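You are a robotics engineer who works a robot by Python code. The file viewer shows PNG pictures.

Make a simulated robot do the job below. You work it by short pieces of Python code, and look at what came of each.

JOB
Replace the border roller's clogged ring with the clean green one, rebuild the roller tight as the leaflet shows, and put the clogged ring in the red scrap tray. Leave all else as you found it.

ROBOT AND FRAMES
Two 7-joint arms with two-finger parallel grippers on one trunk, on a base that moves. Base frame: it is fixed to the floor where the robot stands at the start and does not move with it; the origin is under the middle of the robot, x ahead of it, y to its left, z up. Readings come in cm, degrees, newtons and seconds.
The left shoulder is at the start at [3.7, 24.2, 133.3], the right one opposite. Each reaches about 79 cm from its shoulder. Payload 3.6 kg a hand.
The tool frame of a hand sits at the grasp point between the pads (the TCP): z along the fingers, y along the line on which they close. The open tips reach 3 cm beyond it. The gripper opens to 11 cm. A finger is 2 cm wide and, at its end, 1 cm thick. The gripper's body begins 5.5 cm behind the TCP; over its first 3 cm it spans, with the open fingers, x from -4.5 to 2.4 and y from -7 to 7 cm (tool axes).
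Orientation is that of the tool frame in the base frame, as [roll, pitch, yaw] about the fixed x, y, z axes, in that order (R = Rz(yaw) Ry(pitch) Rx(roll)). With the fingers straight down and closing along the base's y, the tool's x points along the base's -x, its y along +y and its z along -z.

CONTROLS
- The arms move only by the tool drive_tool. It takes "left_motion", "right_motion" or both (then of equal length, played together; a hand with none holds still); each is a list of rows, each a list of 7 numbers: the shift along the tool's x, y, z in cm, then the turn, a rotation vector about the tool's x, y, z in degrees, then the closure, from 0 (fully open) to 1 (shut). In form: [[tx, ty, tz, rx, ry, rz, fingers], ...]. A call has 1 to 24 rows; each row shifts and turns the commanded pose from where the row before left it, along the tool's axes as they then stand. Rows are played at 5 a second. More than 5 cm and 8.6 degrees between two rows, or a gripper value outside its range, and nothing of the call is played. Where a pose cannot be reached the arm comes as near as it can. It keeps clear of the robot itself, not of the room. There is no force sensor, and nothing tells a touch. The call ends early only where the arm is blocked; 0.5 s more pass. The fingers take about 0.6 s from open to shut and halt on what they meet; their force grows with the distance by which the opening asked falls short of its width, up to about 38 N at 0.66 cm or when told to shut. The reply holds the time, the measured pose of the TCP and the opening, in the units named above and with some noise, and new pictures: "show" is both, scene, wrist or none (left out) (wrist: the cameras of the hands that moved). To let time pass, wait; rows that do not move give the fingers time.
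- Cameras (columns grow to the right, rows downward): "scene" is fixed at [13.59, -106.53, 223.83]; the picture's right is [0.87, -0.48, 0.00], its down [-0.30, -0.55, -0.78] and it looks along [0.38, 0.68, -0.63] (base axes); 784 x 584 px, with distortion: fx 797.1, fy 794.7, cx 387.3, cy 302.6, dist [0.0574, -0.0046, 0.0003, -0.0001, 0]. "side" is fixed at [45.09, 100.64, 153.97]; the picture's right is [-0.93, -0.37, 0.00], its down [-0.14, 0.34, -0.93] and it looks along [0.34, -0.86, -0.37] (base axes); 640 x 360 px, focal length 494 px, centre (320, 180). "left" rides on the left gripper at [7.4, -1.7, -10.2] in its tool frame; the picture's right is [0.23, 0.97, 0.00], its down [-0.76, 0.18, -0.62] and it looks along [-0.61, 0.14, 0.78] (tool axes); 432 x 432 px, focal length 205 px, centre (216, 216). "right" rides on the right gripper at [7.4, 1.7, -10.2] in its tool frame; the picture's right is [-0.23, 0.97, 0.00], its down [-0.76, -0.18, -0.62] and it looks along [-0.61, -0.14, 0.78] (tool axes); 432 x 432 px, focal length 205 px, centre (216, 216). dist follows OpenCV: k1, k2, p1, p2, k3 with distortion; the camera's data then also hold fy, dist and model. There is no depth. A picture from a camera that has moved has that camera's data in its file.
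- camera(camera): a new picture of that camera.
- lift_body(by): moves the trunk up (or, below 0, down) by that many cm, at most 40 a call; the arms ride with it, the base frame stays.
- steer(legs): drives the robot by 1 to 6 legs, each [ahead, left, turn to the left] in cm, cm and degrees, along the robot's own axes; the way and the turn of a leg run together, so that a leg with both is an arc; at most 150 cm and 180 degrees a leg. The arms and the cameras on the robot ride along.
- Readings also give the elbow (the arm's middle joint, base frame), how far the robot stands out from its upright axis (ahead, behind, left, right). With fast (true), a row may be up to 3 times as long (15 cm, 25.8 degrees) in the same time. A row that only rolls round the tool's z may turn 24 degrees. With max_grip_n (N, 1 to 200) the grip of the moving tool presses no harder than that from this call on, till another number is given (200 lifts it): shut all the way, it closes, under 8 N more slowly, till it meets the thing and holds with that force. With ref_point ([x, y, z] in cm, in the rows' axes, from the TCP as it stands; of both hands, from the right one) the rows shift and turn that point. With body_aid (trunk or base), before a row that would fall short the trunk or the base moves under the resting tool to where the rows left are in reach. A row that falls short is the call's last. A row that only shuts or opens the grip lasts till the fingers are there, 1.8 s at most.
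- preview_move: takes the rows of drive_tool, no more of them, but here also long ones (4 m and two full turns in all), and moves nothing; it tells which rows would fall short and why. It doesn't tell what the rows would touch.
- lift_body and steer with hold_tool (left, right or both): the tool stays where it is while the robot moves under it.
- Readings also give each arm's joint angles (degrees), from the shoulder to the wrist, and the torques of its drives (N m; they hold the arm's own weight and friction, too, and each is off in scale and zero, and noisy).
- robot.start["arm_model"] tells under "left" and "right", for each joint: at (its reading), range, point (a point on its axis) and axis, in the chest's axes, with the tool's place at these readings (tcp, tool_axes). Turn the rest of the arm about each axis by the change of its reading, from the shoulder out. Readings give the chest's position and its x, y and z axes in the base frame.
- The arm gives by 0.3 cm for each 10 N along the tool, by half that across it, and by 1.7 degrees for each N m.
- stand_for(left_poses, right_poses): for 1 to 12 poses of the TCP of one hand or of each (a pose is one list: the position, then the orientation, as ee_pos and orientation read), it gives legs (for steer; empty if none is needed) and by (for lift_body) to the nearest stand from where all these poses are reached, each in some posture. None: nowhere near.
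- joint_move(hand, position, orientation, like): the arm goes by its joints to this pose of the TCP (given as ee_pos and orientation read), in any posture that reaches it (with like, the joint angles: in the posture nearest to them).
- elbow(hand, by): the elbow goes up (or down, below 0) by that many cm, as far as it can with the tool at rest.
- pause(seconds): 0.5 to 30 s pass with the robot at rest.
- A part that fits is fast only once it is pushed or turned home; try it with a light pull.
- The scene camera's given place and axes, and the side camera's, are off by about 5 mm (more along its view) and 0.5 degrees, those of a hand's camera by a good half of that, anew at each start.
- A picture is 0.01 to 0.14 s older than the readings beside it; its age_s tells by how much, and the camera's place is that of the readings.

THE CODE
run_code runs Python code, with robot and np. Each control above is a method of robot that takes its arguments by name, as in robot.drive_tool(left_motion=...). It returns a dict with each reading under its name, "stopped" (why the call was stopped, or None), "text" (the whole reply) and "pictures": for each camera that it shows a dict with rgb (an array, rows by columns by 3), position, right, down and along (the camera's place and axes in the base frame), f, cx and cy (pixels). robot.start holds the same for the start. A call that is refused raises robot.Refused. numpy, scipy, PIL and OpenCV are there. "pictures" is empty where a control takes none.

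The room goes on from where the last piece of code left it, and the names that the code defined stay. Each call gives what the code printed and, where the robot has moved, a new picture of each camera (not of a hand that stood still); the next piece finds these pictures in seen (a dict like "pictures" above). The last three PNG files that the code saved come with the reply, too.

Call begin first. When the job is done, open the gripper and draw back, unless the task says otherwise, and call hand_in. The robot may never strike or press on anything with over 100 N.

Request:
begin()

```text
The code runs in /workdir/runs/start0.
clock: 0.0
left_ee_pos: [32.92, 24.81, 141.84]
left_orientation: [-180.0, -0.1, -180.0]
left_gripper_width: 11.01
left_joint angles: [146.5, 51.4, -103.4, 108.1, -100.7, 136.8, -172.5]
left_joint torques: [11.74, -3.35, 3.33, -2.25, 0.03, -0.08, -0.02]
left_elbow: [16.91, 46.86, 150.41]
right_ee_pos: [39.66, -10.76, 137.65]
right_orientation: [-180.0, -0.1, -179.9]
right_gripper_width: 11.01
right_joint angles: [128.4, 27.8, -93.5, 94.9, -100.9, 124.7, -154.6]
right_joint torques: [14.77, 0.21, 7.72, -2.3, -0.07, -0.02, 0.02]
right_elbow: [27.49, -36.1, 150.01]
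trunk travel left (down, up): [-44.7, 31.6]
robot x, y, heading: [-0.42, -0.09, 0.3]
stands out: [45.2, 28.5, 53.8, 42.5]
chest position: [1.75, -0.02, 133.46]
chest axes: [[0.9988, 0.0, -0.0485], [0.0, 1.0, -0.0001], [0.0485, 0.0001, 0.9988]]
at 0 s; pictures: scene, right, left, side
```

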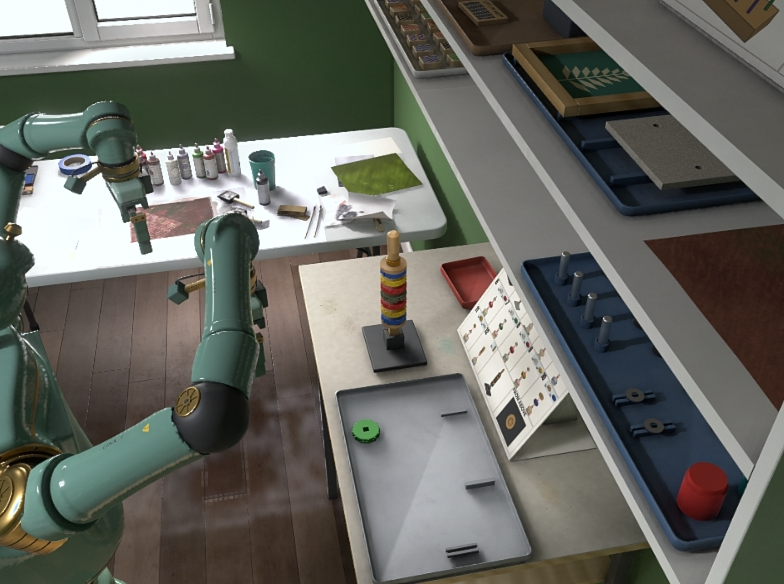

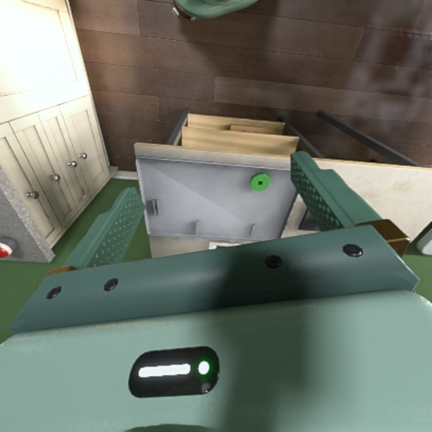

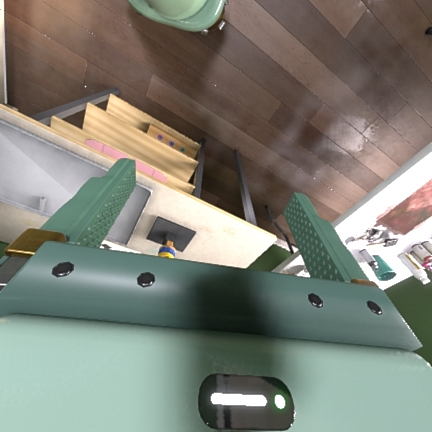

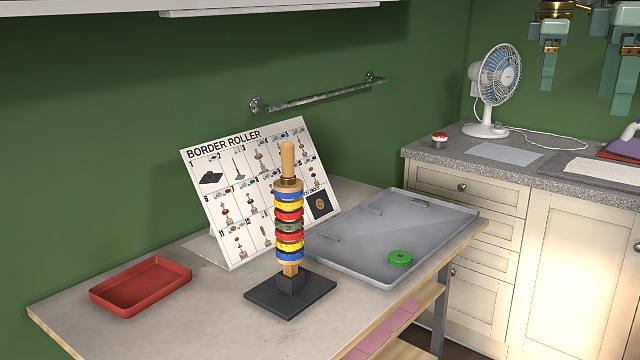

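```python
from PIL import Image
import cv2, pprint
s=robot.start
for k,v in s.items():
    if k not in('pictures',): print(k, v if k!='text' else '')
for k,p in s['pictures'].items():
    print(k,{a:b for a,b in p.items() if a!='rgb'})
def crop(p,box,sc,name):
    im=Image.fromarray(p['rgb'] if isinstance(p,dict) else p).crop(box)
    im=im.resize((int(im.width*sc),int(im.height*sc)),Image.LANCZOS); im.save(name)
crop(s['pictures']['side'],(160,100,360,330),5,'a.png')
crop(s['pictures']['scene'],(330,210,600,480),4,'b.png')
```

```text
stopped None
text 
clock 0.0
left_ee_pos [32.92, 24.81, 141.84]
left_orientation [-180.0, -0.1, -180.0]
left_gripper_width 11.01
left_joint angles [146.5, 51.4, -103.4, 108.1, -100.7, 136.8, -172.5]
left_joint torques [11.74, -3.35, 3.33, -2.25, 0.03, -0.08, -0.02]
left_elbow [16.91, 46.86, 150.41]
right_ee_pos [39.66, -10.76, 137.65]
right_orientation [-180.0, -0.1, -179.9]
right_gripper_width 11.01
right_joint angles [128.4, 27.8, -93.5, 94.9, -100.9, 124.7, -154.6]
right_joint torques [14.77, 0.21, 7.72, -2.3, -0.07, -0.02, 0.02]
right_elbow [27.49, -36.1, 150.01]
trunk travel left (down, up) [-44.7, 31.6]
robot x, y, heading [-0.42, -0.09, 0.3]
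stands out [45.2, 28.5, 53.8, 42.5]
chest position [1.75, -0.02, 133.46]
chest axes [[0.9988, 0.0, -0.0485], [0.0, 1.0, -0.0001], [0.0485, 0.0001, 0.9988]]
arm_model {'left': {'at': [146.49, 51.41, -103.37, 108.07, -100.68, 136.79, -172.46], 'range': [[-66.0, 170.0], [-23.0, 147.0], [-147.0, 147.0], [2.0, 144.0], [-164.0, 164.0], [-164.0, 164.0], [-172.0, 172.0]], 'point': [[1.95, 17.36, 0.03], [1.95, 24.16, 0.03], [5.17, 31.48, 4.9], [14.47, 46.78, 17.74], [20.36, 40.84, 22.59], [29.67, 24.8, 28.86], [29.94, 24.79, 23.37]], 'axis': [[0.0, -1.0, -0.0001], [-0.834, 0.0, 0.5518], [-0.3442, -0.7816, -0.5203], [0.7117, 0.1443, -0.6875], [-0.4755, 0.8194, -0.3202], [0.088, 0.8588, 0.5048], [-0.0488, 0.0004, 0.9988]], 'slides': [False, False, False, False, False, False, False], 'tcp': [30.6, 24.79, 9.88], 'tool_axes': [[-0.9988, -0.0014, -0.0488], [-0.0013, 1.0, -0.0004], [0.0488, -0.0004, -0.9988]]}, 'right': {'at': [128.4, 27.76, -93.49, 94.86, -100.87, 124.71, -154.58], 'range': [[-66.0, 170.0], [-23.0, 147.0], [-147.0, 147.0], [2.0, 144.0], [-164.0, 164.0], [-164.0, 164.0], [-172.0, 172.0]], 'point': [[1.95, -17.38, 0.02], [1.95, -24.18, 0.02], [8.44, -28.54, 5.17], [24.75, -36.14, 17.88], [30.01, -28.8, 21.33], [36.71, -10.79, 25.12], [36.97, -10.79, 19.63]], 'axis': [[0.0, -1.0, -0.0001], [0.6215, 0.0001, -0.7835], [0.6933, -0.4659, 0.5499], [-0.5981, 0.0538, 0.7996], [0.342, 0.9195, 0.1939], [-0.3476, 0.7823, -0.517], [0.0478, 0.0006, -0.9989]], 'slides': [False, False, False, False, False, False, False], 'tcp': [37.62, -10.78, 6.15], 'tool_axes': [[-0.9989, -0.0003, -0.0478], [-0.0003, 1.0, 0.0005], [0.0478, 0.0006, -0.9989]]}}
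scene {'position': array([  13.59, -106.53,  223.83]), 'right': array([ 0.8746, -0.4848,  0.    ]), 'down': array([-0.3039, -0.5483, -0.7791]), 'along': array([ 0.3777,  0.6814, -0.6269]), 'f': 797.1, 'cx': 387.3, 'cy': 302.6, 'fy': 794.7, 'dist': array([ 0.0574, -0.0046,  0.0003, -0.0001,  0.    ]), 'model': 'radial', 'age_s': 0.013}
right {'position': array([ 32.38,  -9.1 , 147.94]), 'right': array([2.274e-01, 9.738e-01, 4.000e-04]), 'down': array([ 0.7618, -0.1781,  0.6228]), 'along': array([ 0.6066, -0.1414, -0.7823]), 'f': 204.9, 'cx': 216.0, 'cy': 216.0, 'age_s': 0.037}
left {'position': array([ 25.42,  23.13, 152.03]), 'right': array([-2.278e-01,  9.737e-01, -7.000e-04]), 'down': array([0.7618, 0.1786, 0.6227]), 'along': array([ 0.6065,  0.1413, -0.7824]), 'f': 204.9, 'cx': 216.0, 'cy': 216.0, 'age_s': 0.033}
side {'position': array([ 45.09, 100.64, 153.97]), 'right': array([-0.9299, -0.3679,  0.    ]), 'down': array([-0.1352,  0.3418, -0.93  ]), 'along': array([ 0.3421, -0.8648, -0.3675]), 'f': 494.5, 'cx': 320.0, 'cy': 180.0, 'age_s': 0.028}
at 0 s; pictures: a.png, b.png
```

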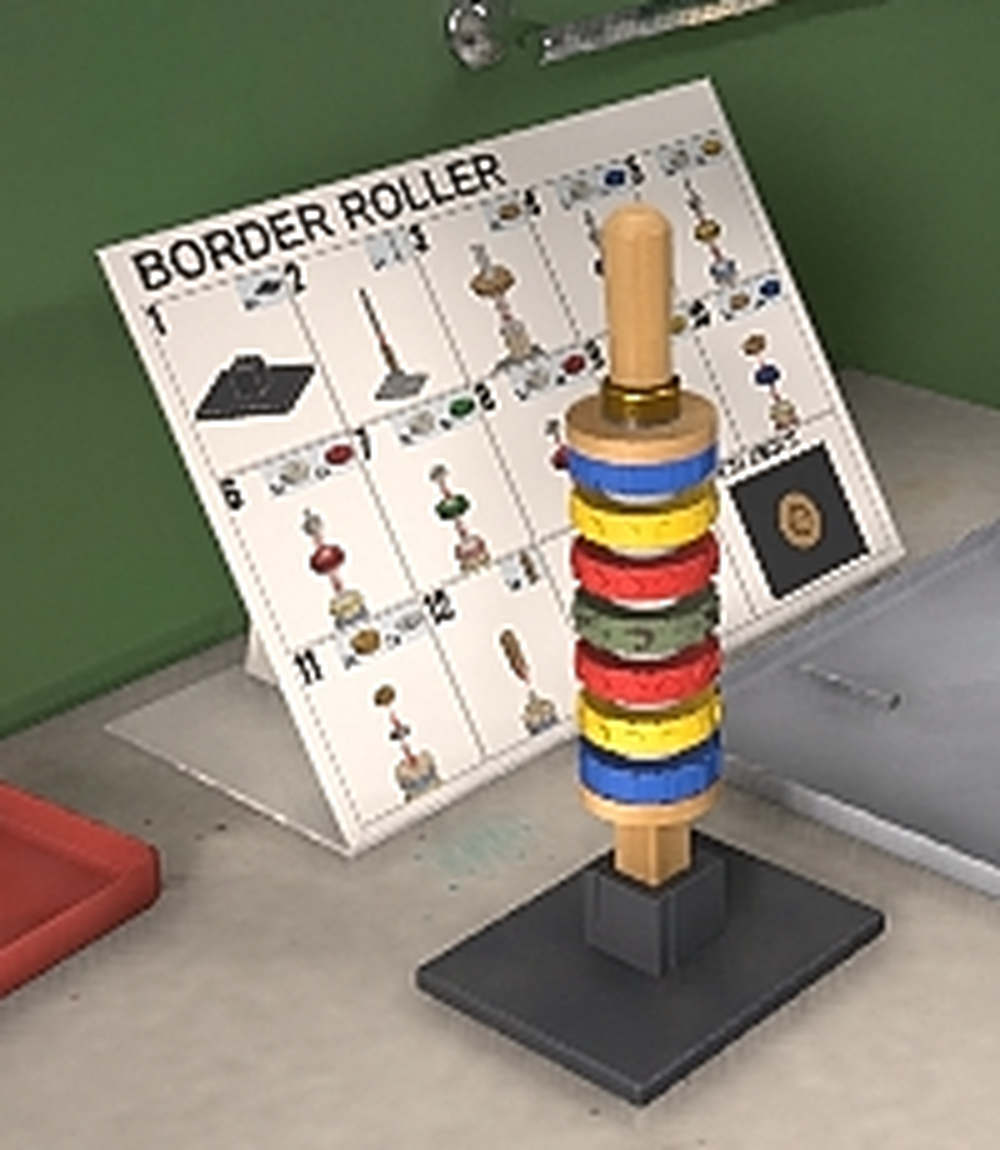

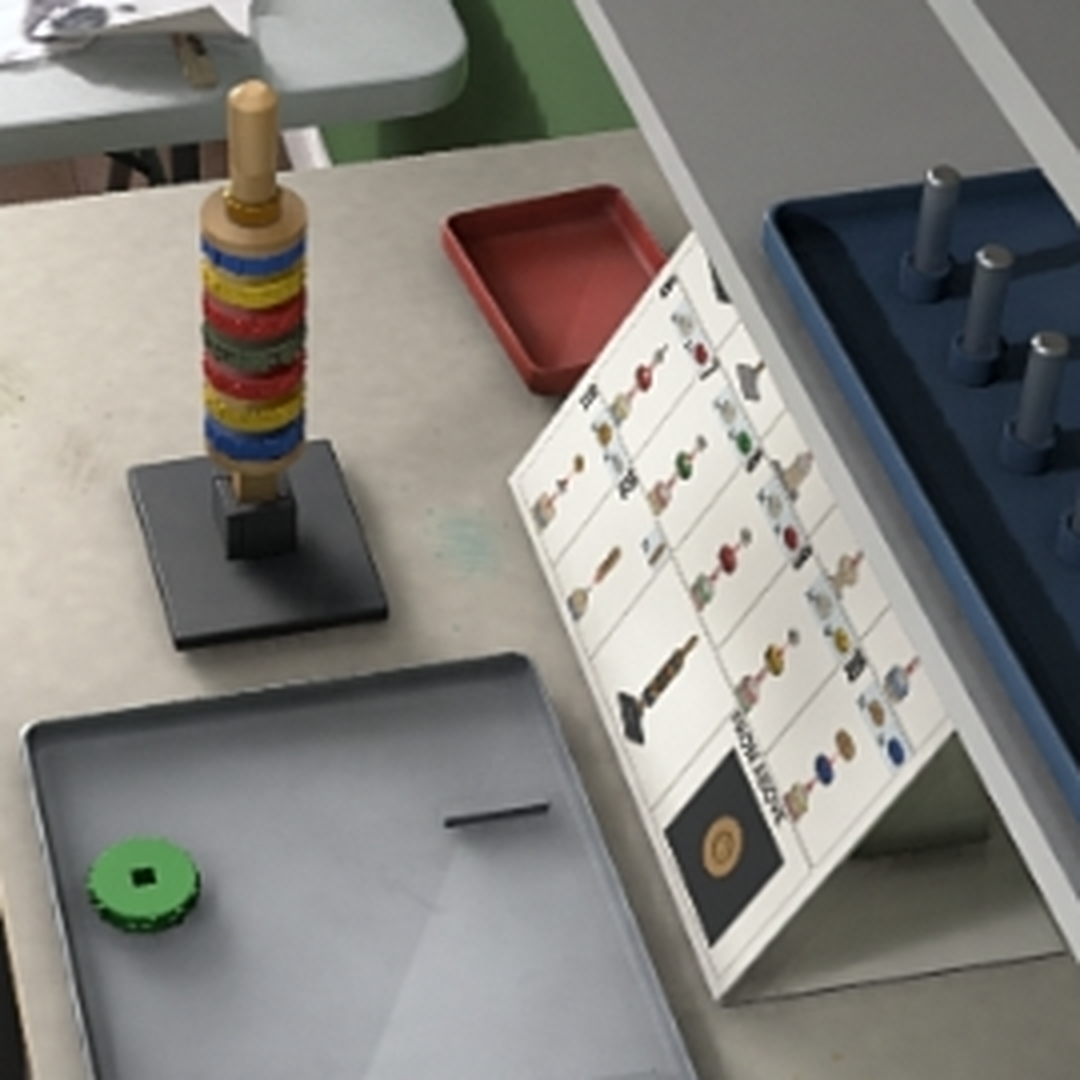

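```python
from scipy.spatial.transform import Rotation as Rot
np.set_printoptions(precision=2,suppress=True,linewidth=150)
def ray(p,u,v):
    fx=p['f'];fy=p.get('fy',fx)
    if 'dist' in p:
        K=np.array([[fx,0,p['cx']],[0,fy,p['cy']],[0,0,1]])
        x,y=cv2.undistortPoints(np.array([[[u,v]]],float),K,np.array(p['dist'],float))[0,0]
    else: x,y=(u-p['cx'])/fx,(v-p['cy'])/fy
    d=x*np.array(p['right'])+y*np.array(p['down'])+np.array(p['along'])
    return np.array(p['position'],float),d/np.linalg.norm(d)
def proj(p,X):
    X=np.array(X,float); d=X-np.array(p['position'])
    x,y,z=d@np.array(p['right']),d@np.array(p['down']),d@np.array(p['along'])
    x=x/z;y=y/z
    if 'dist' in p:
        k1,k2,p1,p2,k3=p['dist'];r2=x*x+y*y;f=1+k1*r2+k2*r2**2+k3*r2**3
        x,y=x*f+2*p1*x*y+p2*(r2+2*x*x),y*f+p1*(r2+2*y*y)+2*p2*x*y
    return np.stack([p['f']*x+p['cx'],p.get('fy',p['f'])*y+p['cy']],-1)
def tri(*obs):
    A=np.zeros((3,3));b=np.zeros(3);R=[]
    for p,u,v in obs:
        o,d=ray(p,u,v);M=np.eye(3)-np.outer(d,d);A+=M;b+=M@o;R.append((M,o))
    X=np.linalg.solve(A,b)
    return X,[round(float(np.linalg.norm(M@(X-o))),2) for M,o in R]
def onz(p,u,v,z):
    o,d=ray(p,u,v);return o+d*(z-o[2])/d[2]
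S0=s['pictures']['scene'];D0=s['pictures']['side']
def A(u,v):return (D0,160+u/5,100+v/5)
def B(u,v):return (S0,330+u/4,210+v/4)
print('top',tri(A(637,207),B(253,85)))
print('nut',tri(A(641,403),B(252,208)))
print('base corner -x+y',tri(A(640,1095),B(128,468)))
print('base corner +x+y',tri(A(417,972),B(330,441)))
print('base corner -x-y',tri(A(884,915),B(178,640)))
print('green',tri((D0,400,256),B(144,876)))
print('leaf bl',tri(A(352,855),B(510,482)))
print('leaf br',tri(A(903,550),B(722,1000)))
print('leaf tr',tri(A(708,80),B(957,733)))
print('red tray',tri((D0,191,270),B(538,380)),tri((D0,126,309),B(444,222)))
print('gray tray',tri((D0,388,286),B(24,728)),tri((D0,478,212),(S0,373,582)))
print('table corner',tri((D0,490,222),(S0,365,600)))
```

```text
top (array([ 84.41,  19.41, 126.8 ]), [0.7, 0.7])
nut (array([ 84.41,  19.38, 118.69]), [0.6, 0.6])
base corner -x+y (array([80.81, 28.95, 93.79]), [0.75, 0.75])
base corner +x+y (array([93.07, 24.9 , 93.84]), [0.82, 0.82])
base corner -x-y (array([76.18, 13.76, 93.81]), [0.73, 0.73])
green (array([65.77, -1.83, 94.21]), [0.64, 0.64])
leaf bl (array([101.28,  16.75,  93.01]), [0.91, 0.91])
leaf br (array([ 88.38, -23.39,  93.19]), [0.8, 0.8])
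leaf tr (array([ 99.11, -28.08, 116.38]), [3.32, 3.32])
red tray (array([107.39,  22.61,  95.01]), [0.54, 0.54]) (array([110.74,  39.53,  95.34]), [0.75, 0.75])
gray tray (array([65.19, 11.48, 94.15]), [0.52, 0.52]) (array([ 50.39, -34.44,  93.86]), [0.21, 0.21])
table corner (array([ 47.52, -35.36,  91.09]), [0.91, 0.91])
at 0 s; pictures: none, as the robot has not moved
```

```python
for uv in [(299,266),(330,440),(358,580),(490,244),(645,545),(440,578)]:
    print(uv,onz(S0,*uv,92.5))
for uv in [(27,308),(75,359),(490,221),(340,357),(330,176)]:
    print(uv,onz(D0,*uv,92.5))
th=np.radians(-17.5);N=np.array([np.cos(th),np.sin(th),0]);T=np.array([-np.sin(th),np.cos(th),0])
for z in (148,152,156):
  for uv in [(368,0),(510,275),(690,580)]:
    X=onz(S0,*uv,z);print(z,uv,X,X@N,X@T)
crop(D0,(0,0,640,120),2.5,'a.png')
crop(S0,(0,0,784,584),1.8,'b.png')
```

```text
(299, 266) [79.11 62.41 92.5 ]
(330, 440) [58.88  0.7  92.5 ]
(358, 580) [ 48.8  -31.99  92.5 ]
(490, 244) [131.8   45.53  92.5 ]
(645, 545) [ 99.79 -51.53  92.5 ]
(440, 578) [ 62.1  -38.89  92.5 ]
(27, 308) [131.81  44.21  92.5 ]
(75, 359) [110.9   51.86  92.5 ]
(490, 221) [ 46.64 -32.49  92.5 ]
(340, 357) [67.57 34.17 92.5 ]
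(330, 176) [100.48 -48.78  92.5 ]
148 (368, 0) [121.11  98.75 148.  ] 85.81462165604651 130.5978368317427
148 (510, 275) [ 79.66 -27.41 148.  ] 84.21873973653398 -2.1867366141750795
148 (690, 580) [ 64.48 -80.15 148.  ] 85.59436808187047 -57.04741883374446
152 (368, 0) [115.44  87.92 152.  ] 83.66141477358903 118.56509455139519
152 (510, 275) [ 76.18 -31.58 152.  ] 82.1497149413513 -7.215149555426327
152 (690, 580) [ 61.79 -81.54 152.  ] 83.45277948105223 -59.1819543006679
156 (368, 0) [109.77  77.09 156.  ] 81.50820789113152 106.53235227104766
156 (510, 275) [ 72.69 -35.76 156.  ] 80.08069014616864 -12.243562496677574
156 (690, 580) [ 59.11 -82.93 156.  ] 81.311190880234 -61.31648976759133
at 0 s; pictures: a.png, b.png
```

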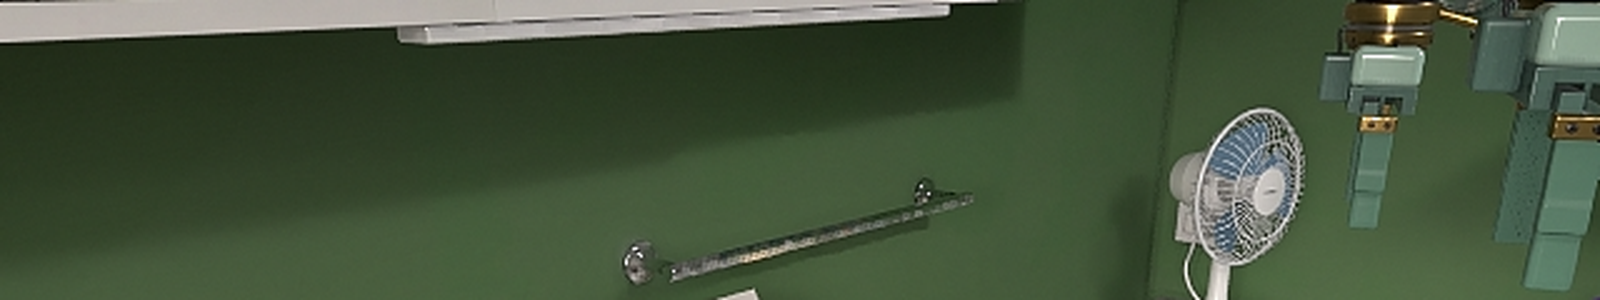

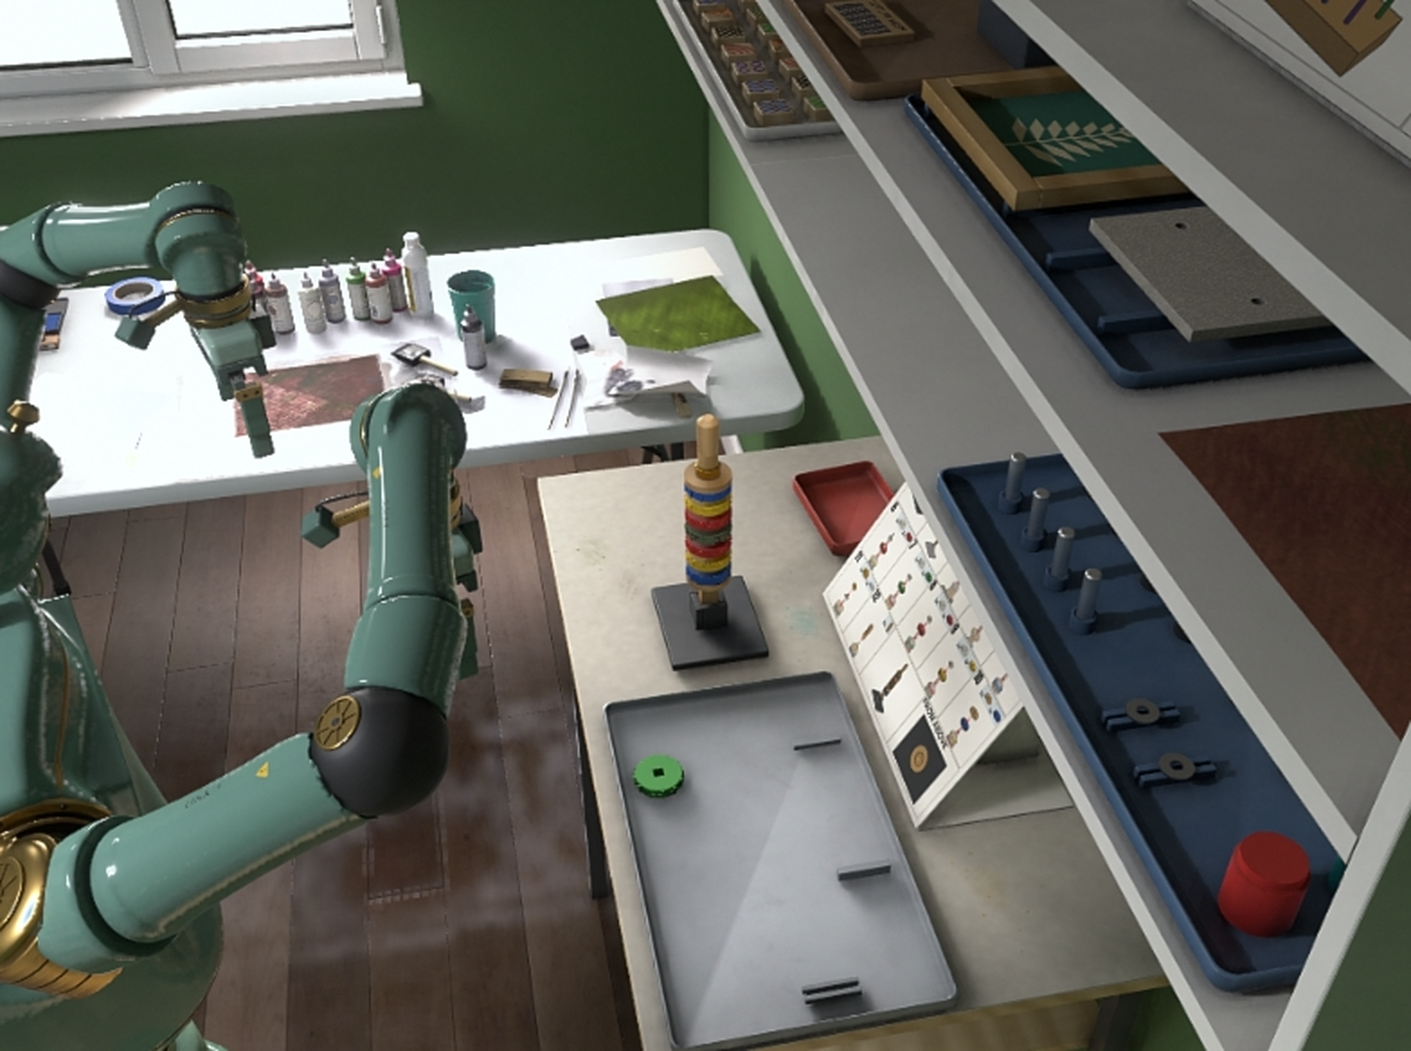

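```python
last=dict(s)
def upd(r,pr=True):
    for k,v in r.items():
        if k not in('pictures','text'): last[k]=v
    if r.get('stopped'): print('STOPPED:',r['stopped'])
    return r
r=upd(robot.steer(legs=[[0,0,-17.8],[18,36,0]]))
print(r['text'])
```

```text
clock: 4.3
left_ee_pos: [66.21, 43.39, 141.74]
left_orientation: [180.0, 0.0, 162.9]
left_gripper_width: 11.01
left_joint angles: [146.5, 51.4, -103.4, 108.1, -100.7, 136.8, -172.5]
left_joint torques: [11.94, -3.38, 3.4, -2.24, 0.01, -0.1, -0.03]
left_elbow: [58.11, 68.89, 150.49]
right_ee_pos: [62.33, 7.49, 137.64]
right_orientation: [-179.9, -0.1, 162.8]
right_gripper_width: 11.01
right_joint angles: [128.4, 27.8, -93.5, 94.8, -100.9, 124.7, -154.6]
right_joint torques: [14.68, 0.29, 7.88, -2.14, -0.03, -0.1, 0.04]
right_elbow: [42.72, -13.06, 150.18]
trunk travel left (down, up): [-44.7, 31.6]
robot x, y, heading: [27.99, 29.67, -17.2]
stands out: [45.2, 30.9, 53.8, 42.5]
chest position: [29.21, 28.98, 133.43]
chest axes: [[0.9543, -0.2949, -0.0482], [0.2953, 0.9554, 0.0003], [0.0459, -0.0145, 0.9988]]
at 4 s; pictures: scene, right, left, side
```

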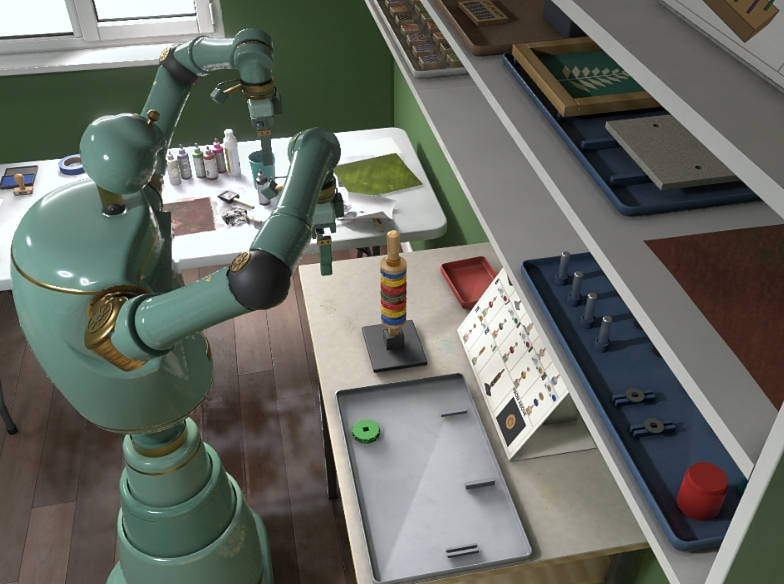

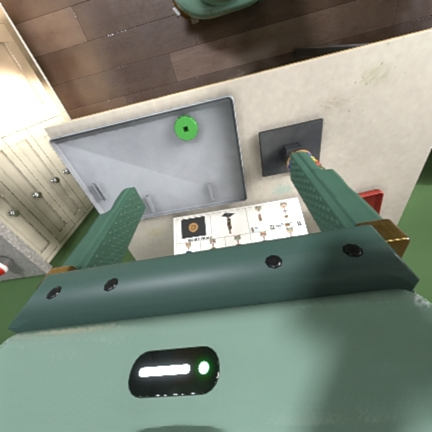

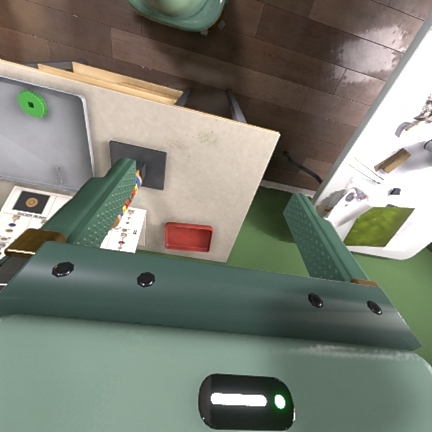

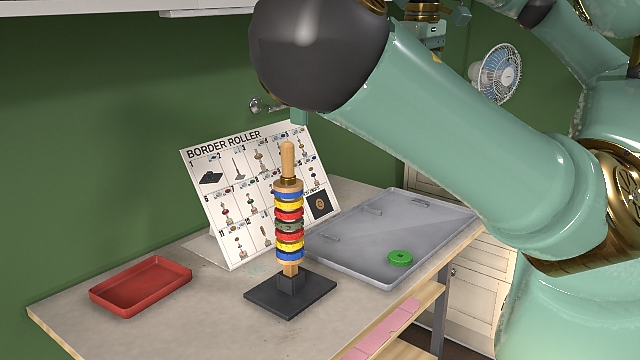

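```python
from scipy.optimize import least_squares
th=np.radians(-17.3);N=np.array([np.cos(th),np.sin(th),0]);T=np.array([-np.sin(th),np.cos(th),0]);Z=np.array([0,0,1.])
RB=np.stack([N,T,Z],1)   # bench -> base
def b2w(x): return RB@np.array(x,float)
def w2b(x): return np.array(x,float)@RB
AM=s['arm_model']
def chest():
    C=np.array(last['chest axes']).T
    u,_,vt=np.linalg.svd(C)
    return np.array(last['chest position']),u@vt
def fk(h,q,ch=None,full=False):
    m=AM[h];R=np.eye(3);t=np.zeros(3);pts=[]
    for i in range(7):
        a=np.array(m['axis'][i]);a/=np.linalg.norm(a);p=np.array(m['point'][i])
        pts.append(R@p+t)
        Ri=Rot.from_rotvec(a*np.radians(q[i]-m['at'][i])).as_matrix()
        t=R@(p-Ri@p)+t;R=R@Ri
    P=R@np.array(m['tcp'])+t;Rt=R@np.array(m['tool_axes']).T
    c,C=ch or chest()
    if full: return C@P+c,C@Rt,[C@x+c for x in pts]
    return C@P+c,C@Rt
def rpy2R(o): return Rot.from_euler('xyz',o,degrees=True).as_matrix()
def R2rpy(R): return Rot.from_matrix(R).as_euler('xyz',degrees=True)
def pose(h): return np.array(last[h+'_ee_pos']),rpy2R(last[h+'_orientation'])
def ik(h,P,R,q0,ch=None,w=0.002):
    lo,hi=np.array(AM[h]['range']).T
    q0=np.clip(np.array(q0,float),lo+1.01,hi-1.01)
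    def f(q):
        p,r=fk(h,q,ch)
        return np.r_[p-P,Rot.from_matrix(r@R.T).as_rotvec()*30,w*(q-q0)]
    o=least_squares(f,q0,bounds=(lo+1,hi-1),max_nfev=60)
    return o.x,np.linalg.norm(o.fun[:6])
def iks(h,P,R,n=14,ch=None):
    lo,hi=np.array(AM[h]['range']).T;rng=np.random.default_rng(0);out=[]
    for i in range(n):
        q,e=ik(h,P,R,lo+(hi-lo)*(0.15+0.7*rng.random(7)),ch)
        if e<0.2: out.append((round(float(np.min(np.minimum(q-lo,hi-q))),1),q.round(0),w2b(fk(h,q,ch,True)[2][3]).round(0)))
    return sorted(out,key=lambda a:-a[0])
def Rb(yaw,tilt,roll=0):
    """tool pointing along bench yaw (0=+n), tilt below horizontal; roll 0: camera on top"""
    y,t=np.radians([yaw,tilt])
    z=np.array([np.cos(y)*np.cos(t),np.sin(y)*np.cos(t),-np.sin(t)])
    x=np.array([np.cos(y)*np.sin(t),np.sin(y)*np.sin(t),np.cos(t)])
    return RB@np.stack([x,np.cross(z,x),z],1)@Rot.from_euler('z',roll,degrees=True).as_matrix()
for h in('left','right'):
    print(fk(h,last[h+'_joint angles']),pose(h))
print(w2b([84.4,19.4,0]),w2b([65.77,-1.83,0]),w2b(last['chest position']))
for h,P,R in [('right',[72,24,122],Rb(0,20)),('right',[74,43,112],Rb(30,30)),('right',[63,18,96],Rb(0,35)),('left',[74,43,103],Rb(-50,10)),('right',[74,43,124],Rb(0,90)),('right',[74,43,124],Rb(180,90))]:
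    print(h,P)
    for o in iks(h,b2w(P),R,10):print('   ',*o)
```

```text
(array([ 66.18,  43.5 , 141.82]), array([[-0.96,  0.29,  0.  ],
       [ 0.29,  0.96,  0.  ],
       [-0.  ,  0.  , -1.  ]])) (array([ 66.21,  43.39, 141.74]), array([[-0.96,  0.29,  0.  ],
       [ 0.29,  0.96,  0.  ],
       [-0.  ,  0.  , -1.  ]]))
(array([ 62.24,   7.45, 137.77]), array([[-0.96,  0.3 ,  0.  ],
       [ 0.3 ,  0.96,  0.  ],
       [-0.  ,  0.  , -1.  ]])) (array([ 62.33,   7.49, 137.64]), array([[-0.96,  0.3 , -0.  ],
       [ 0.3 ,  0.96, -0.  ],
       [ 0.  , -0.  , -1.  ]]))
[74.81 43.62  0.  ] [63.34 17.81  0.  ] [ 19.27  36.36 133.43]
right [72, 24, 122]
    24.4 [  38.   14.  -36.  120.   22. -101. -111.] [ 41.   6. 110.]
    24.4 [  64.   33.  -67.  120.   36. -103.  -77.] [ 46.  -3. 121.]
    24.4 [  52.   28.  -53.  120.   31. -104.  -89.] [ 44.  -0. 116.]
    24.4 [  42.   19.  -41.  120.   25. -102. -104.] [ 42.   4. 112.]
    23.2 [ 41.  18. -39. 120. 141. 102.  11.] [ 42.   4. 111.]
    17.3 [ 53.  28. -54. 120. 147. 104.  26.] [ 44.  -0. 116.]
    3.2 [  24.  -20.  -11.  120.    3.  -86. -156.] [ 35.  23. 107.]
right [74, 43, 112]
    37.3 [ 75.  14. -90.  91.  35. -61. -95.] [ 51.   7. 124.]
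    34.9 [  61.   12.  -71.   91.   34.  -66. -111.] [ 48.   8. 118.]
    28.2 [  48.    5.  -54.   91.   30.  -71. -127.] [ 45.  12. 113.]
    5.6 [  30.  -17.  -24.   91.   19.  -74. -162.] [ 37.  23. 108.]
    1.0 [ 36.  -7. -35.  91. 163.  74.  -9.] [ 40.  18. 109.]
right [63, 18, 96]
    30.1 [  11.   33.  -44.  114.    5.  -72. -101.] [ 27.  -3. 107.]
    30.1 [ 38.  44. -79. 114.  10. -80. -71.] [ 36.  -8. 114.]
    30.1 [ 27.  42. -64. 114.   8. -77. -82.] [ 33.  -7. 111.]
    30.1 [   5.   26.  -34.  114.    3.  -69. -113.] [ 25.   0. 105.]
    30.0 [  -4.    7.  -16.  114.    3.  -62. -141.] [ 20.   9. 102.]
    19.5 [ 34.  44. -73. 114. 144.  79.  60.] [ 35.  -7. 113.]
left [74, 43, 103]
    55.0 [ 42.  32. -63.  82. -48.   8. -87.] [ 40.  75. 113.]
    54.4 [ 41.  31. -61.  82. -57.   9. -80.] [ 40.  75. 112.]
    53.7 [ 40.  31. -58.  82. -64.  11. -75.] [ 39.  74. 112.]
    43.4 [ 28.  20. -35.  82. -99.  29. -67.] [ 36.  70. 107.]
    41.7 [  27.   19.  -32.   82. -102.   31.  -68.] [ 36.  69. 107.]
    18.0 [ 44.  33. -65.  82. 146.  -7.  88.] [ 40.  75. 113.]
    17.6 [  50.   34.  -75.   82.   27.    6. -154.] [ 42.  76. 115.]
    5.6 [  22.  -17.   16.   82. -147.   76. -100.] [ 34.  52. 106.]
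    1.0 [ 58.  35. -88.  82.  66.  13. 171.] [ 43.  76. 118.]
right [74, 43, 124]
right [74, 43, 124]
at 4 s; pictures: none, as the robot has not moved
```

```python
def jpath(h,q1,n=9):
    q0=np.array(last[h+'_joint angles'])
    for a in np.linspace(0,1,n):
        p,r,pts=fk(h,q0+(np.array(q1)-q0)*a,full=True)
        print(round(a,2),'tcp',w2b(p).round(0),'cam',w2b(p+r@[7.4,0,-10.2]).round(0),'wrist',w2b(pts[5]).round(0),'elb',w2b(pts[3]).round(0))
P=b2w([62,12,125]);R=Rb(0,30)
q,e=ik('right',P,R,[50,40,-60,120,30,-100,-85]);print(q,e)
jpath('right',q)
```

```text
[  59.85   60.88  -50.36  143.     65.37 -106.89  -78.47] 0.3451624439885071
0.0 tcp [ 57.  26. 138.] cam [ 50.  26. 148.] wrist [ 57.  26. 157.] elb [ 45.   0. 150.]
0.12 tcp [ 56.  32. 136.] cam [ 49.  26. 145.] wrist [ 57.  24. 153.] elb [ 46.  -2. 146.]
0.25 tcp [ 53.  37. 138.] cam [ 48.  28. 145.] wrist [ 57.  22. 150.] elb [ 47.  -4. 142.]
0.38 tcp [ 53.  39. 143.] cam [ 48.  28. 147.] wrist [ 56.  20. 146.] elb [ 46.  -6. 138.]
0.5 tcp [ 57.  37. 147.] cam [ 50.  27. 150.] wrist [ 55.  18. 143.] elb [ 46.  -8. 135.]
0.62 tcp [ 63.  32. 147.] cam [ 54.  23. 150.] wrist [ 53.  17. 141.] elb [ 44.  -9. 132.]
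0.75 tcp [ 67.  25. 141.] cam [ 57.  19. 147.] wrist [ 51.  15. 138.] elb [ 42. -11. 129.]
0.88 tcp [ 66.  19. 133.] cam [ 58.  15. 142.] wrist [ 49.  13. 136.] elb [ 39. -13. 127.]
1.0 tcp [ 62.  12. 125.] cam [ 57.  12. 137.] wrist [ 46.  12. 135.] elb [ 37. -14. 126.]
at 4 s; pictures: none, as the robot has not moved
```

```python
def jmove(h,Pb,R,like):
    q,e=ik(h,b2w(Pb),R,like)
    r=upd(robot.joint_move(hand=h,position=[float(x) for x in b2w(Pb)],orientation=[float(x) for x in R2rpy(R)],like=[float(x) for x in q]))
    st(h);CMD[h]=(b2w(Pb),R);return r
CMD={}
def st(h):
    p,R=pose(h);z=w2b(R[:,2])
    print(h,'t=%.0f'%last['clock'],'tcp',w2b(p),'yaw %.1f tilt %.1f'%(np.degrees(np.arctan2(z[1],z[0])),-np.degrees(np.arcsin(z[2]))),'x',w2b(R[:,0]),'w',last[h+'_gripper_width'],'q',np.array(last[h+'_joint angles']).round(0),'elb',w2b(last[h+'_elbow']).round(0))
GR={'left':0.,'right':0.}
def rows_to(P0,R0,P1,R1,g,step=3.,ang=7.,n=None):
    rv=Rot.from_matrix(R0.T@R1).as_rotvec()
    n=n or max(1,int(np.ceil(max(np.linalg.norm(P1-P0)/step,np.degrees(np.linalg.norm(rv))/ang))))
    rows=[];R=R0
    for i in range(n):
        rows.append([float(x) for x in np.r_[R.T@(P1-P0)/n,np.degrees(rv)/n,g]]);R=R@Rot.from_rotvec(rv/n).as_matrix()
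    return rows
def play(h,rows,**kw):
    for i in range(0,len(rows),24):
        r=upd(robot.drive_tool(**{h+'_motion':rows[i:i+24]},**kw))
        if r['stopped']: print(r['text']);break
    return r
def go(h,Pb=None,R=None,g=None,step=3.,ang=7.,d=None,q=False,**kw):
    P0,R0=pose(h)
    if h in CMD and np.linalg.norm(CMD[h][0]-P0)<0.6: Pc,Rc=CMD[h]
    else: Pc,Rc=P0,R0
    P1=Pc if Pb is None else b2w(Pb)
    if d is not None: P1=P1+b2w(d)
    R1=Rc if R is None else R
    if g is not None: GR[h]=g
    r=play(h,rows_to(P0,R0,P1,R1,GR[h],step,ang),**kw)
    CMD[h]=(P1,R1)
    if not q: st(h)
    return r
def cam(c): return robot.camera(camera=c)['pictures'][c]
r=jmove('right',[68,14,122],Rb(0,30),[50,35,-55,125,30,-100,-85])
print(r['text'])
```

```text
right t=9 tcp [ 68.07  14.04 121.89] yaw 0.1 tilt 30.1 x [0.5  0.   0.87] w 11.01 q [ 62.  54. -58. 131.  55. -99. -83.] elb [ 40. -12. 124.]
clock: 9.1
left_ee_pos: [66.26, 43.42, 141.73]
left_orientation: [180.0, 0.0, 162.9]
left_gripper_width: 11.01
left_joint angles: [146.8, 51.3, -103.4, 107.8, -100.7, 137.1, -172.8]
left_joint torques: [11.45, -3.26, 3.31, -2.12, 0.02, -0.14, -0.02]
left_elbow: [57.89, 69.08, 150.64]
right_ee_pos: [69.17, -6.84, 121.89]
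right_orientation: [179.9, -59.9, -17.1]
right_gripper_width: 11.01
right_joint angles: [62.2, 53.7, -58.2, 131.0, 55.4, -99.2, -83.2]
right_joint torques: [12.97, 1.86, 8.11, 1.44, -0.92, -0.17, 0.06]
right_elbow: [34.43, -23.02, 123.82]
trunk travel left (down, up): [-44.7, 31.6]
robot x, y, heading: [27.99, 29.67, -17.2]
stands out: [53.5, 30.9, 53.8, 55.1]
chest position: [29.17, 29.05, 133.24]
chest axes: [[0.9542, -0.2949, -0.0493], [0.2953, 0.9554, 0.0], [0.0471, -0.0146, 0.9988]]
at 9 s; pictures: scene, right, side
```

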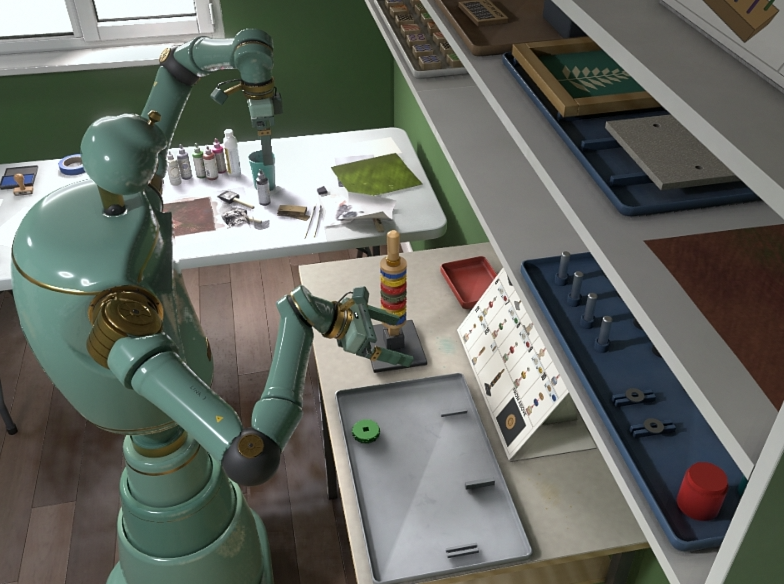

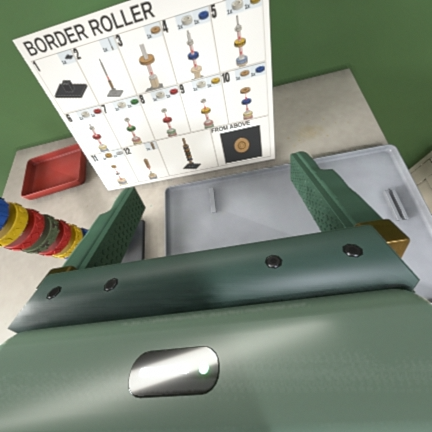

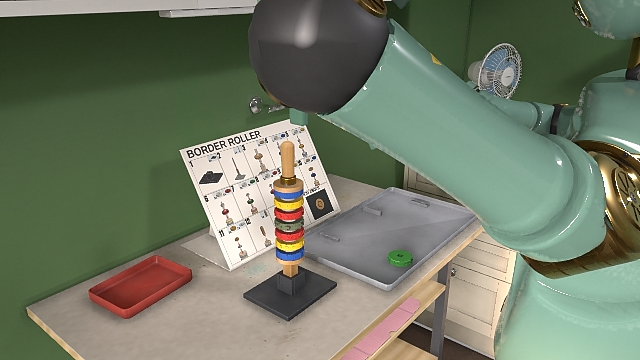

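```python
p=seen['right']
for o in [((p,13,39),A(97,250)),((p,107,191),A(352,855),B(510,482)),((p,273,160),A(903,550),B(722,1000))]:
    X,e=tri(*o);print(w2b(X),e)
go('right',[84,24,112],Rb(0,15))
L1=cam('right');crop(L1,(0,0,432,260),3.5,'a.png')
```

```text
[106.78  45.18 118.6 ] [0.18, 0.18]
[91.65 46.06 92.91] [0.25, 0.79, 1.03]
[91.02  4.05 92.97] [0.71, 0.48, 1.15]
right t=11 tcp [ 83.82  23.82 112.27] yaw -0.1 tilt 15.1 x [ 0.26 -0.    0.97] w 11.01 q [ 60.  24. -71.  84.   7. -66. -84.] elb [ 47.   2. 118.]
at 11 s; pictures: scene, right, side, a.png
```

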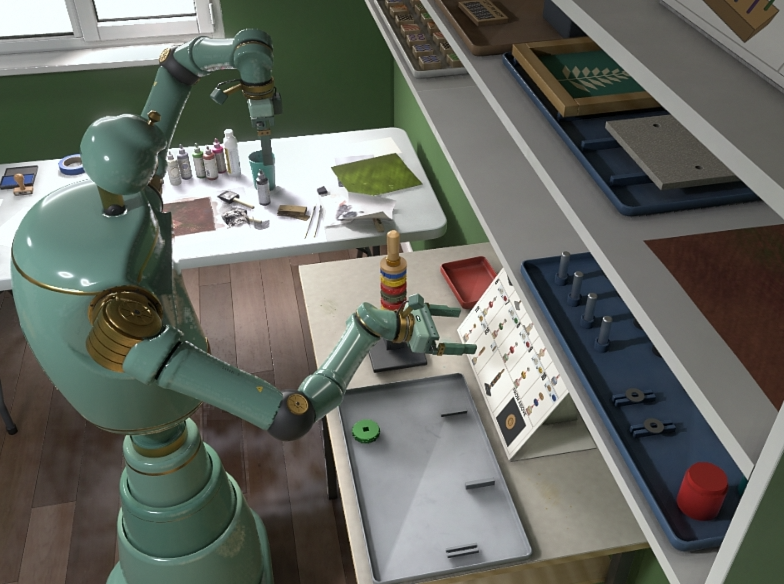

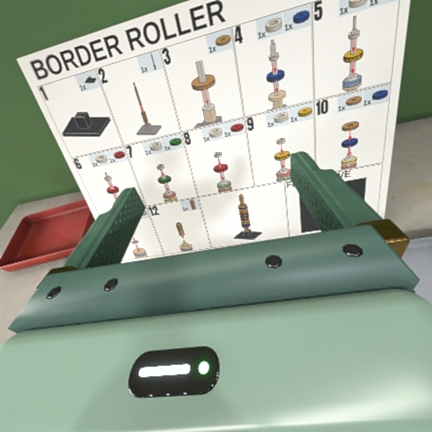

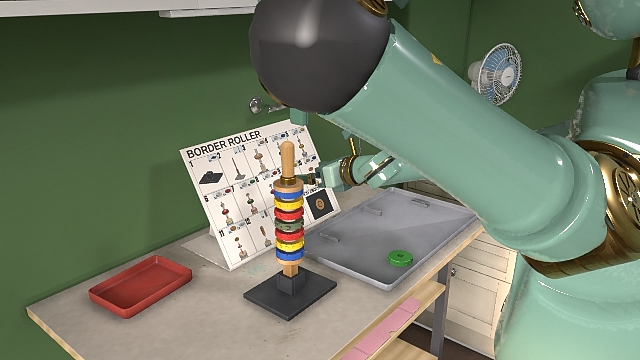

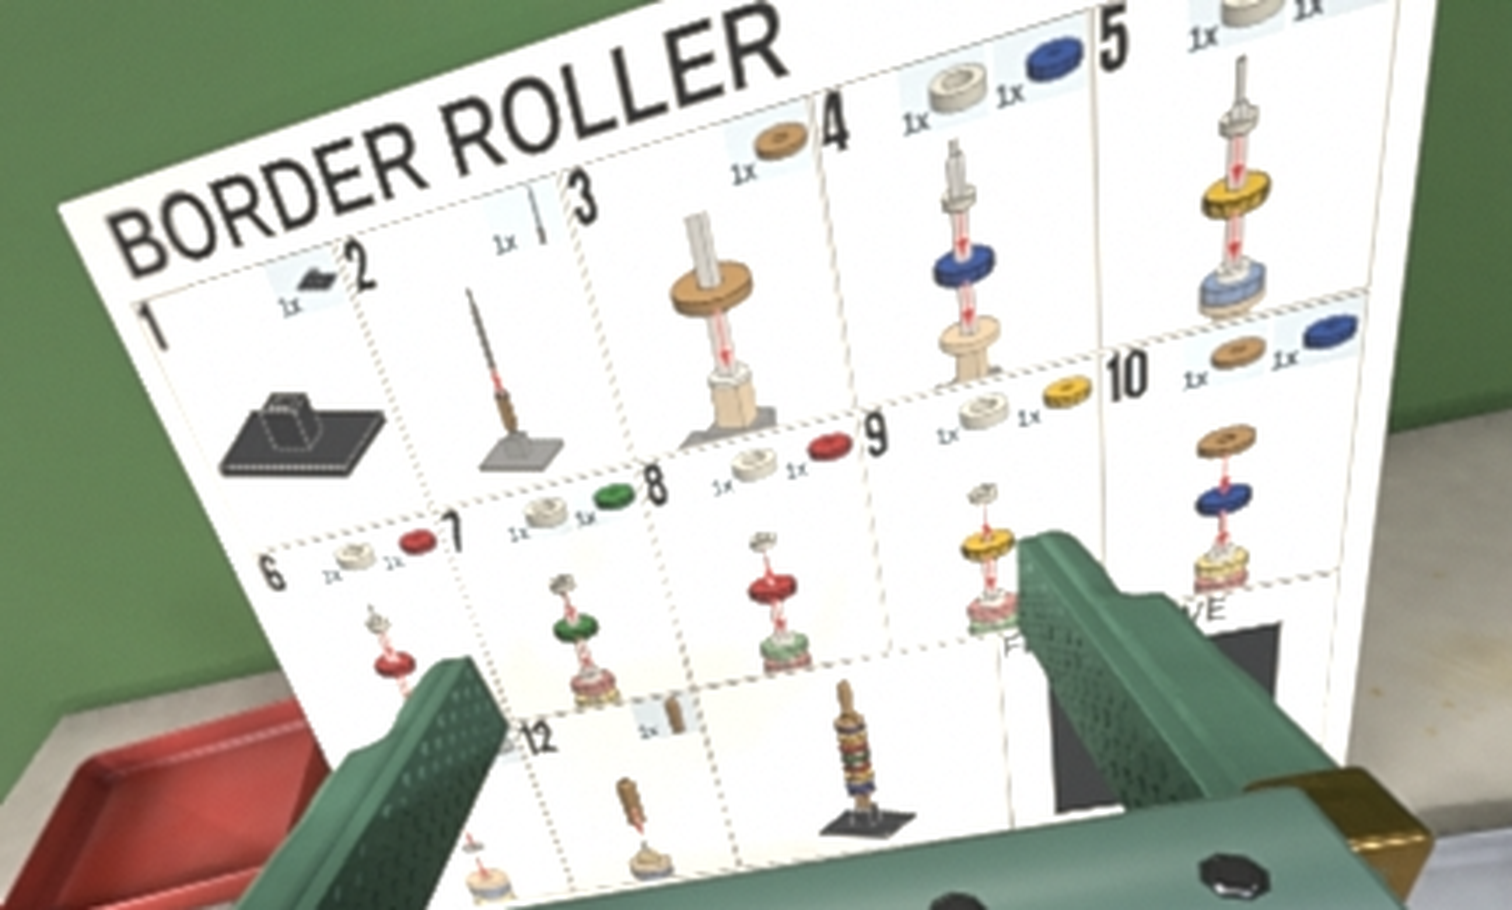

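```python
go('right',[87,32,102],Rb(25,33))
L2=cam('right')
def rect(p,name,u0=0,u1=42,v0=0,v1=30,sc=35):
    O=b2w([91.6,46.05,92.95]);U=b2w([91.0,4.05,92.95])-O;U/=np.linalg.norm(U);V=b2w([106.8,45.6,118.6])-O;V-=U*(V@U);V/=np.linalg.norm(V)
    uu,vv=np.meshgrid(np.arange(u0,u1,1/sc),np.arange(v1,v0,-1/sc))
    X=O+uu[...,None]*U+vv[...,None]*V
    m=proj(p,X).astype(np.float32)
    Image.fromarray(cv2.remap(p['rgb'],m[...,0]-.5,m[...,1]-.5,cv2.INTER_CUBIC)).save(name)
rect(L2,'a.png',0,32,0,18,48)
```

```text
right t=13 tcp [ 87.18  31.9  102.03] yaw 24.6 tilt 32.7 x [0.49 0.23 0.84] w 11.01 q [  73.   10.  -95.   50.   40.  -24. -121.] elb [ 51.   9. 123.]
at 13 s; pictures: scene, right, side, a.png
```

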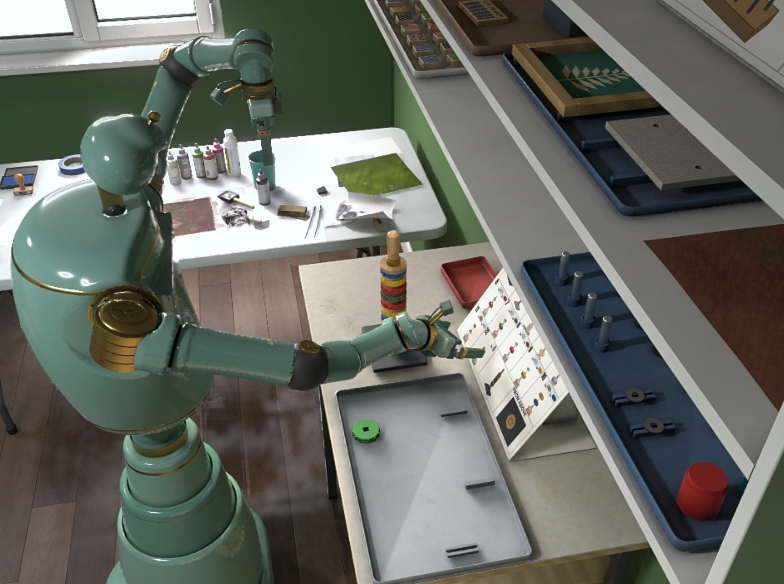

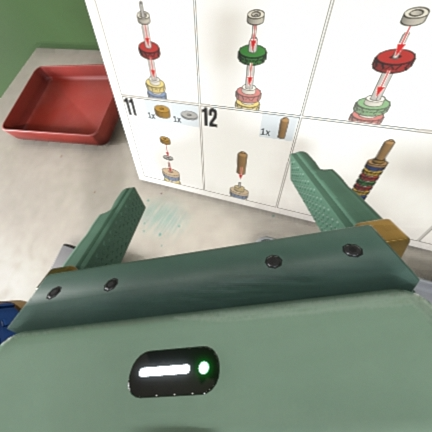

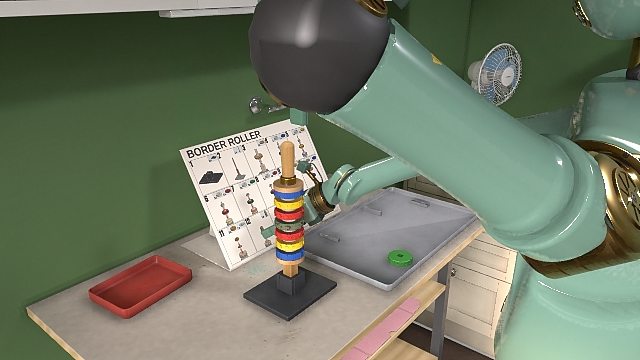

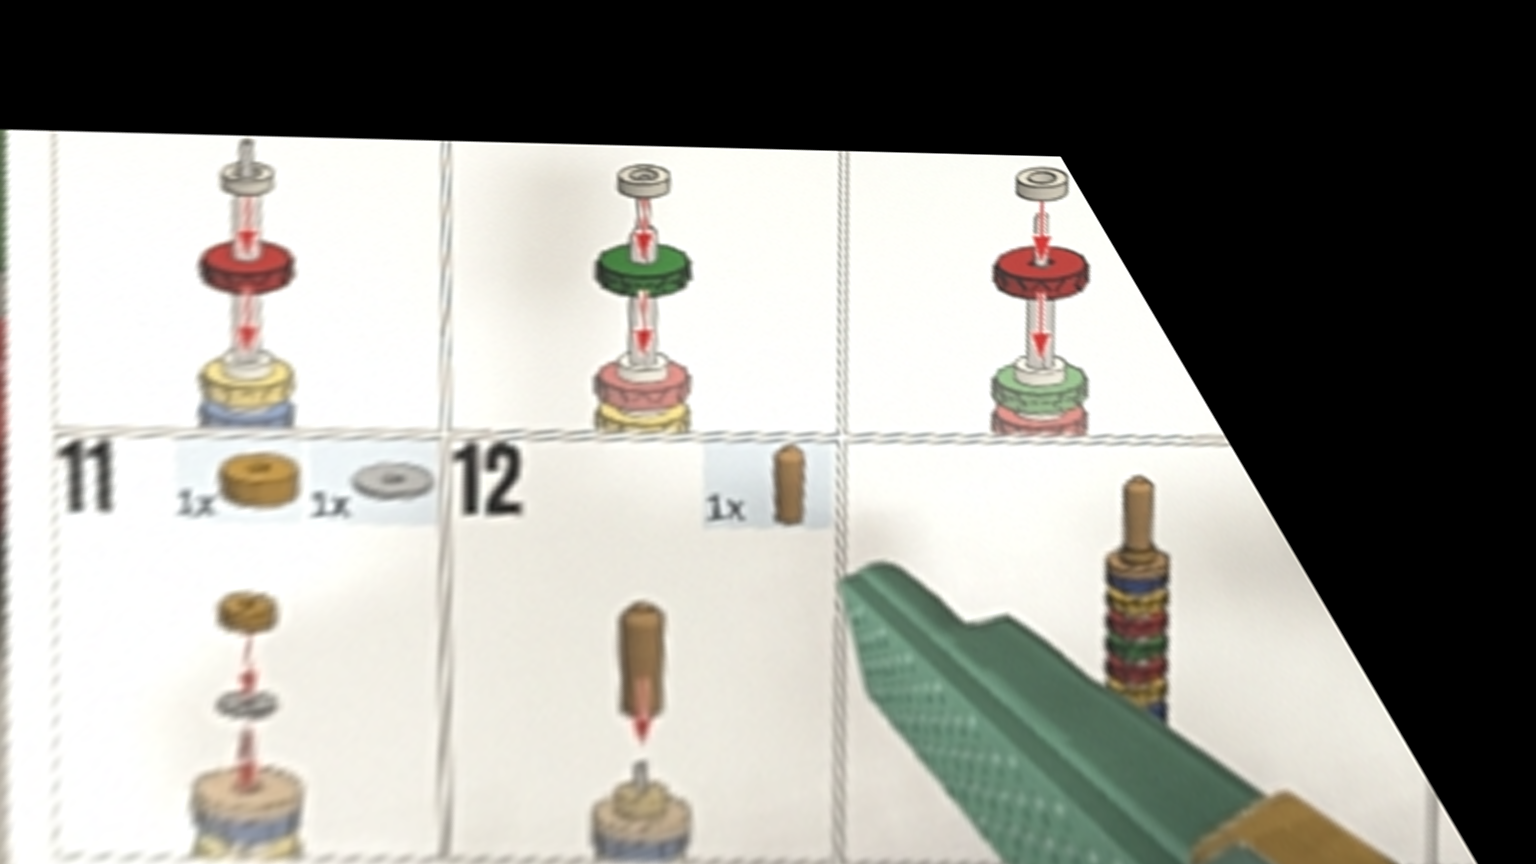

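```python
go('right',[78,24,110],Rb(15,20))
go('right',[66,30,112],Rb(40,10))
go('right',[69,37.5,112],Rb(45,0))
V1=cam('right');crop(V1,(60,0,360,260),4.5,'a.png')
```

```text
right t=14 tcp [ 78.25  24.19 109.86] yaw 15.3 tilt 20.3 x [0.34 0.09 0.94] w 11.01 q [ 59.  36. -76.  99.  13. -55. -92.] elb [ 45.  -4. 119.]
right t=16 tcp [ 65.51  30.26 112.04] yaw 40.1 tilt 10.2 x [0.13 0.12 0.98] w 11.01 q [ 52.  46. -77. 120.  -7. -37. -94.] elb [ 40.  -8. 118.]
right t=17 tcp [ 69.02  36.93 111.87] yaw 45.0 tilt -0.1 x [-0.  0.  1.] w 11.01 q [ 45.  31. -69. 103. -30. -22. -90.] elb [ 41.  -1. 113.]
at 17 s; pictures: scene, right, side, a.png
```

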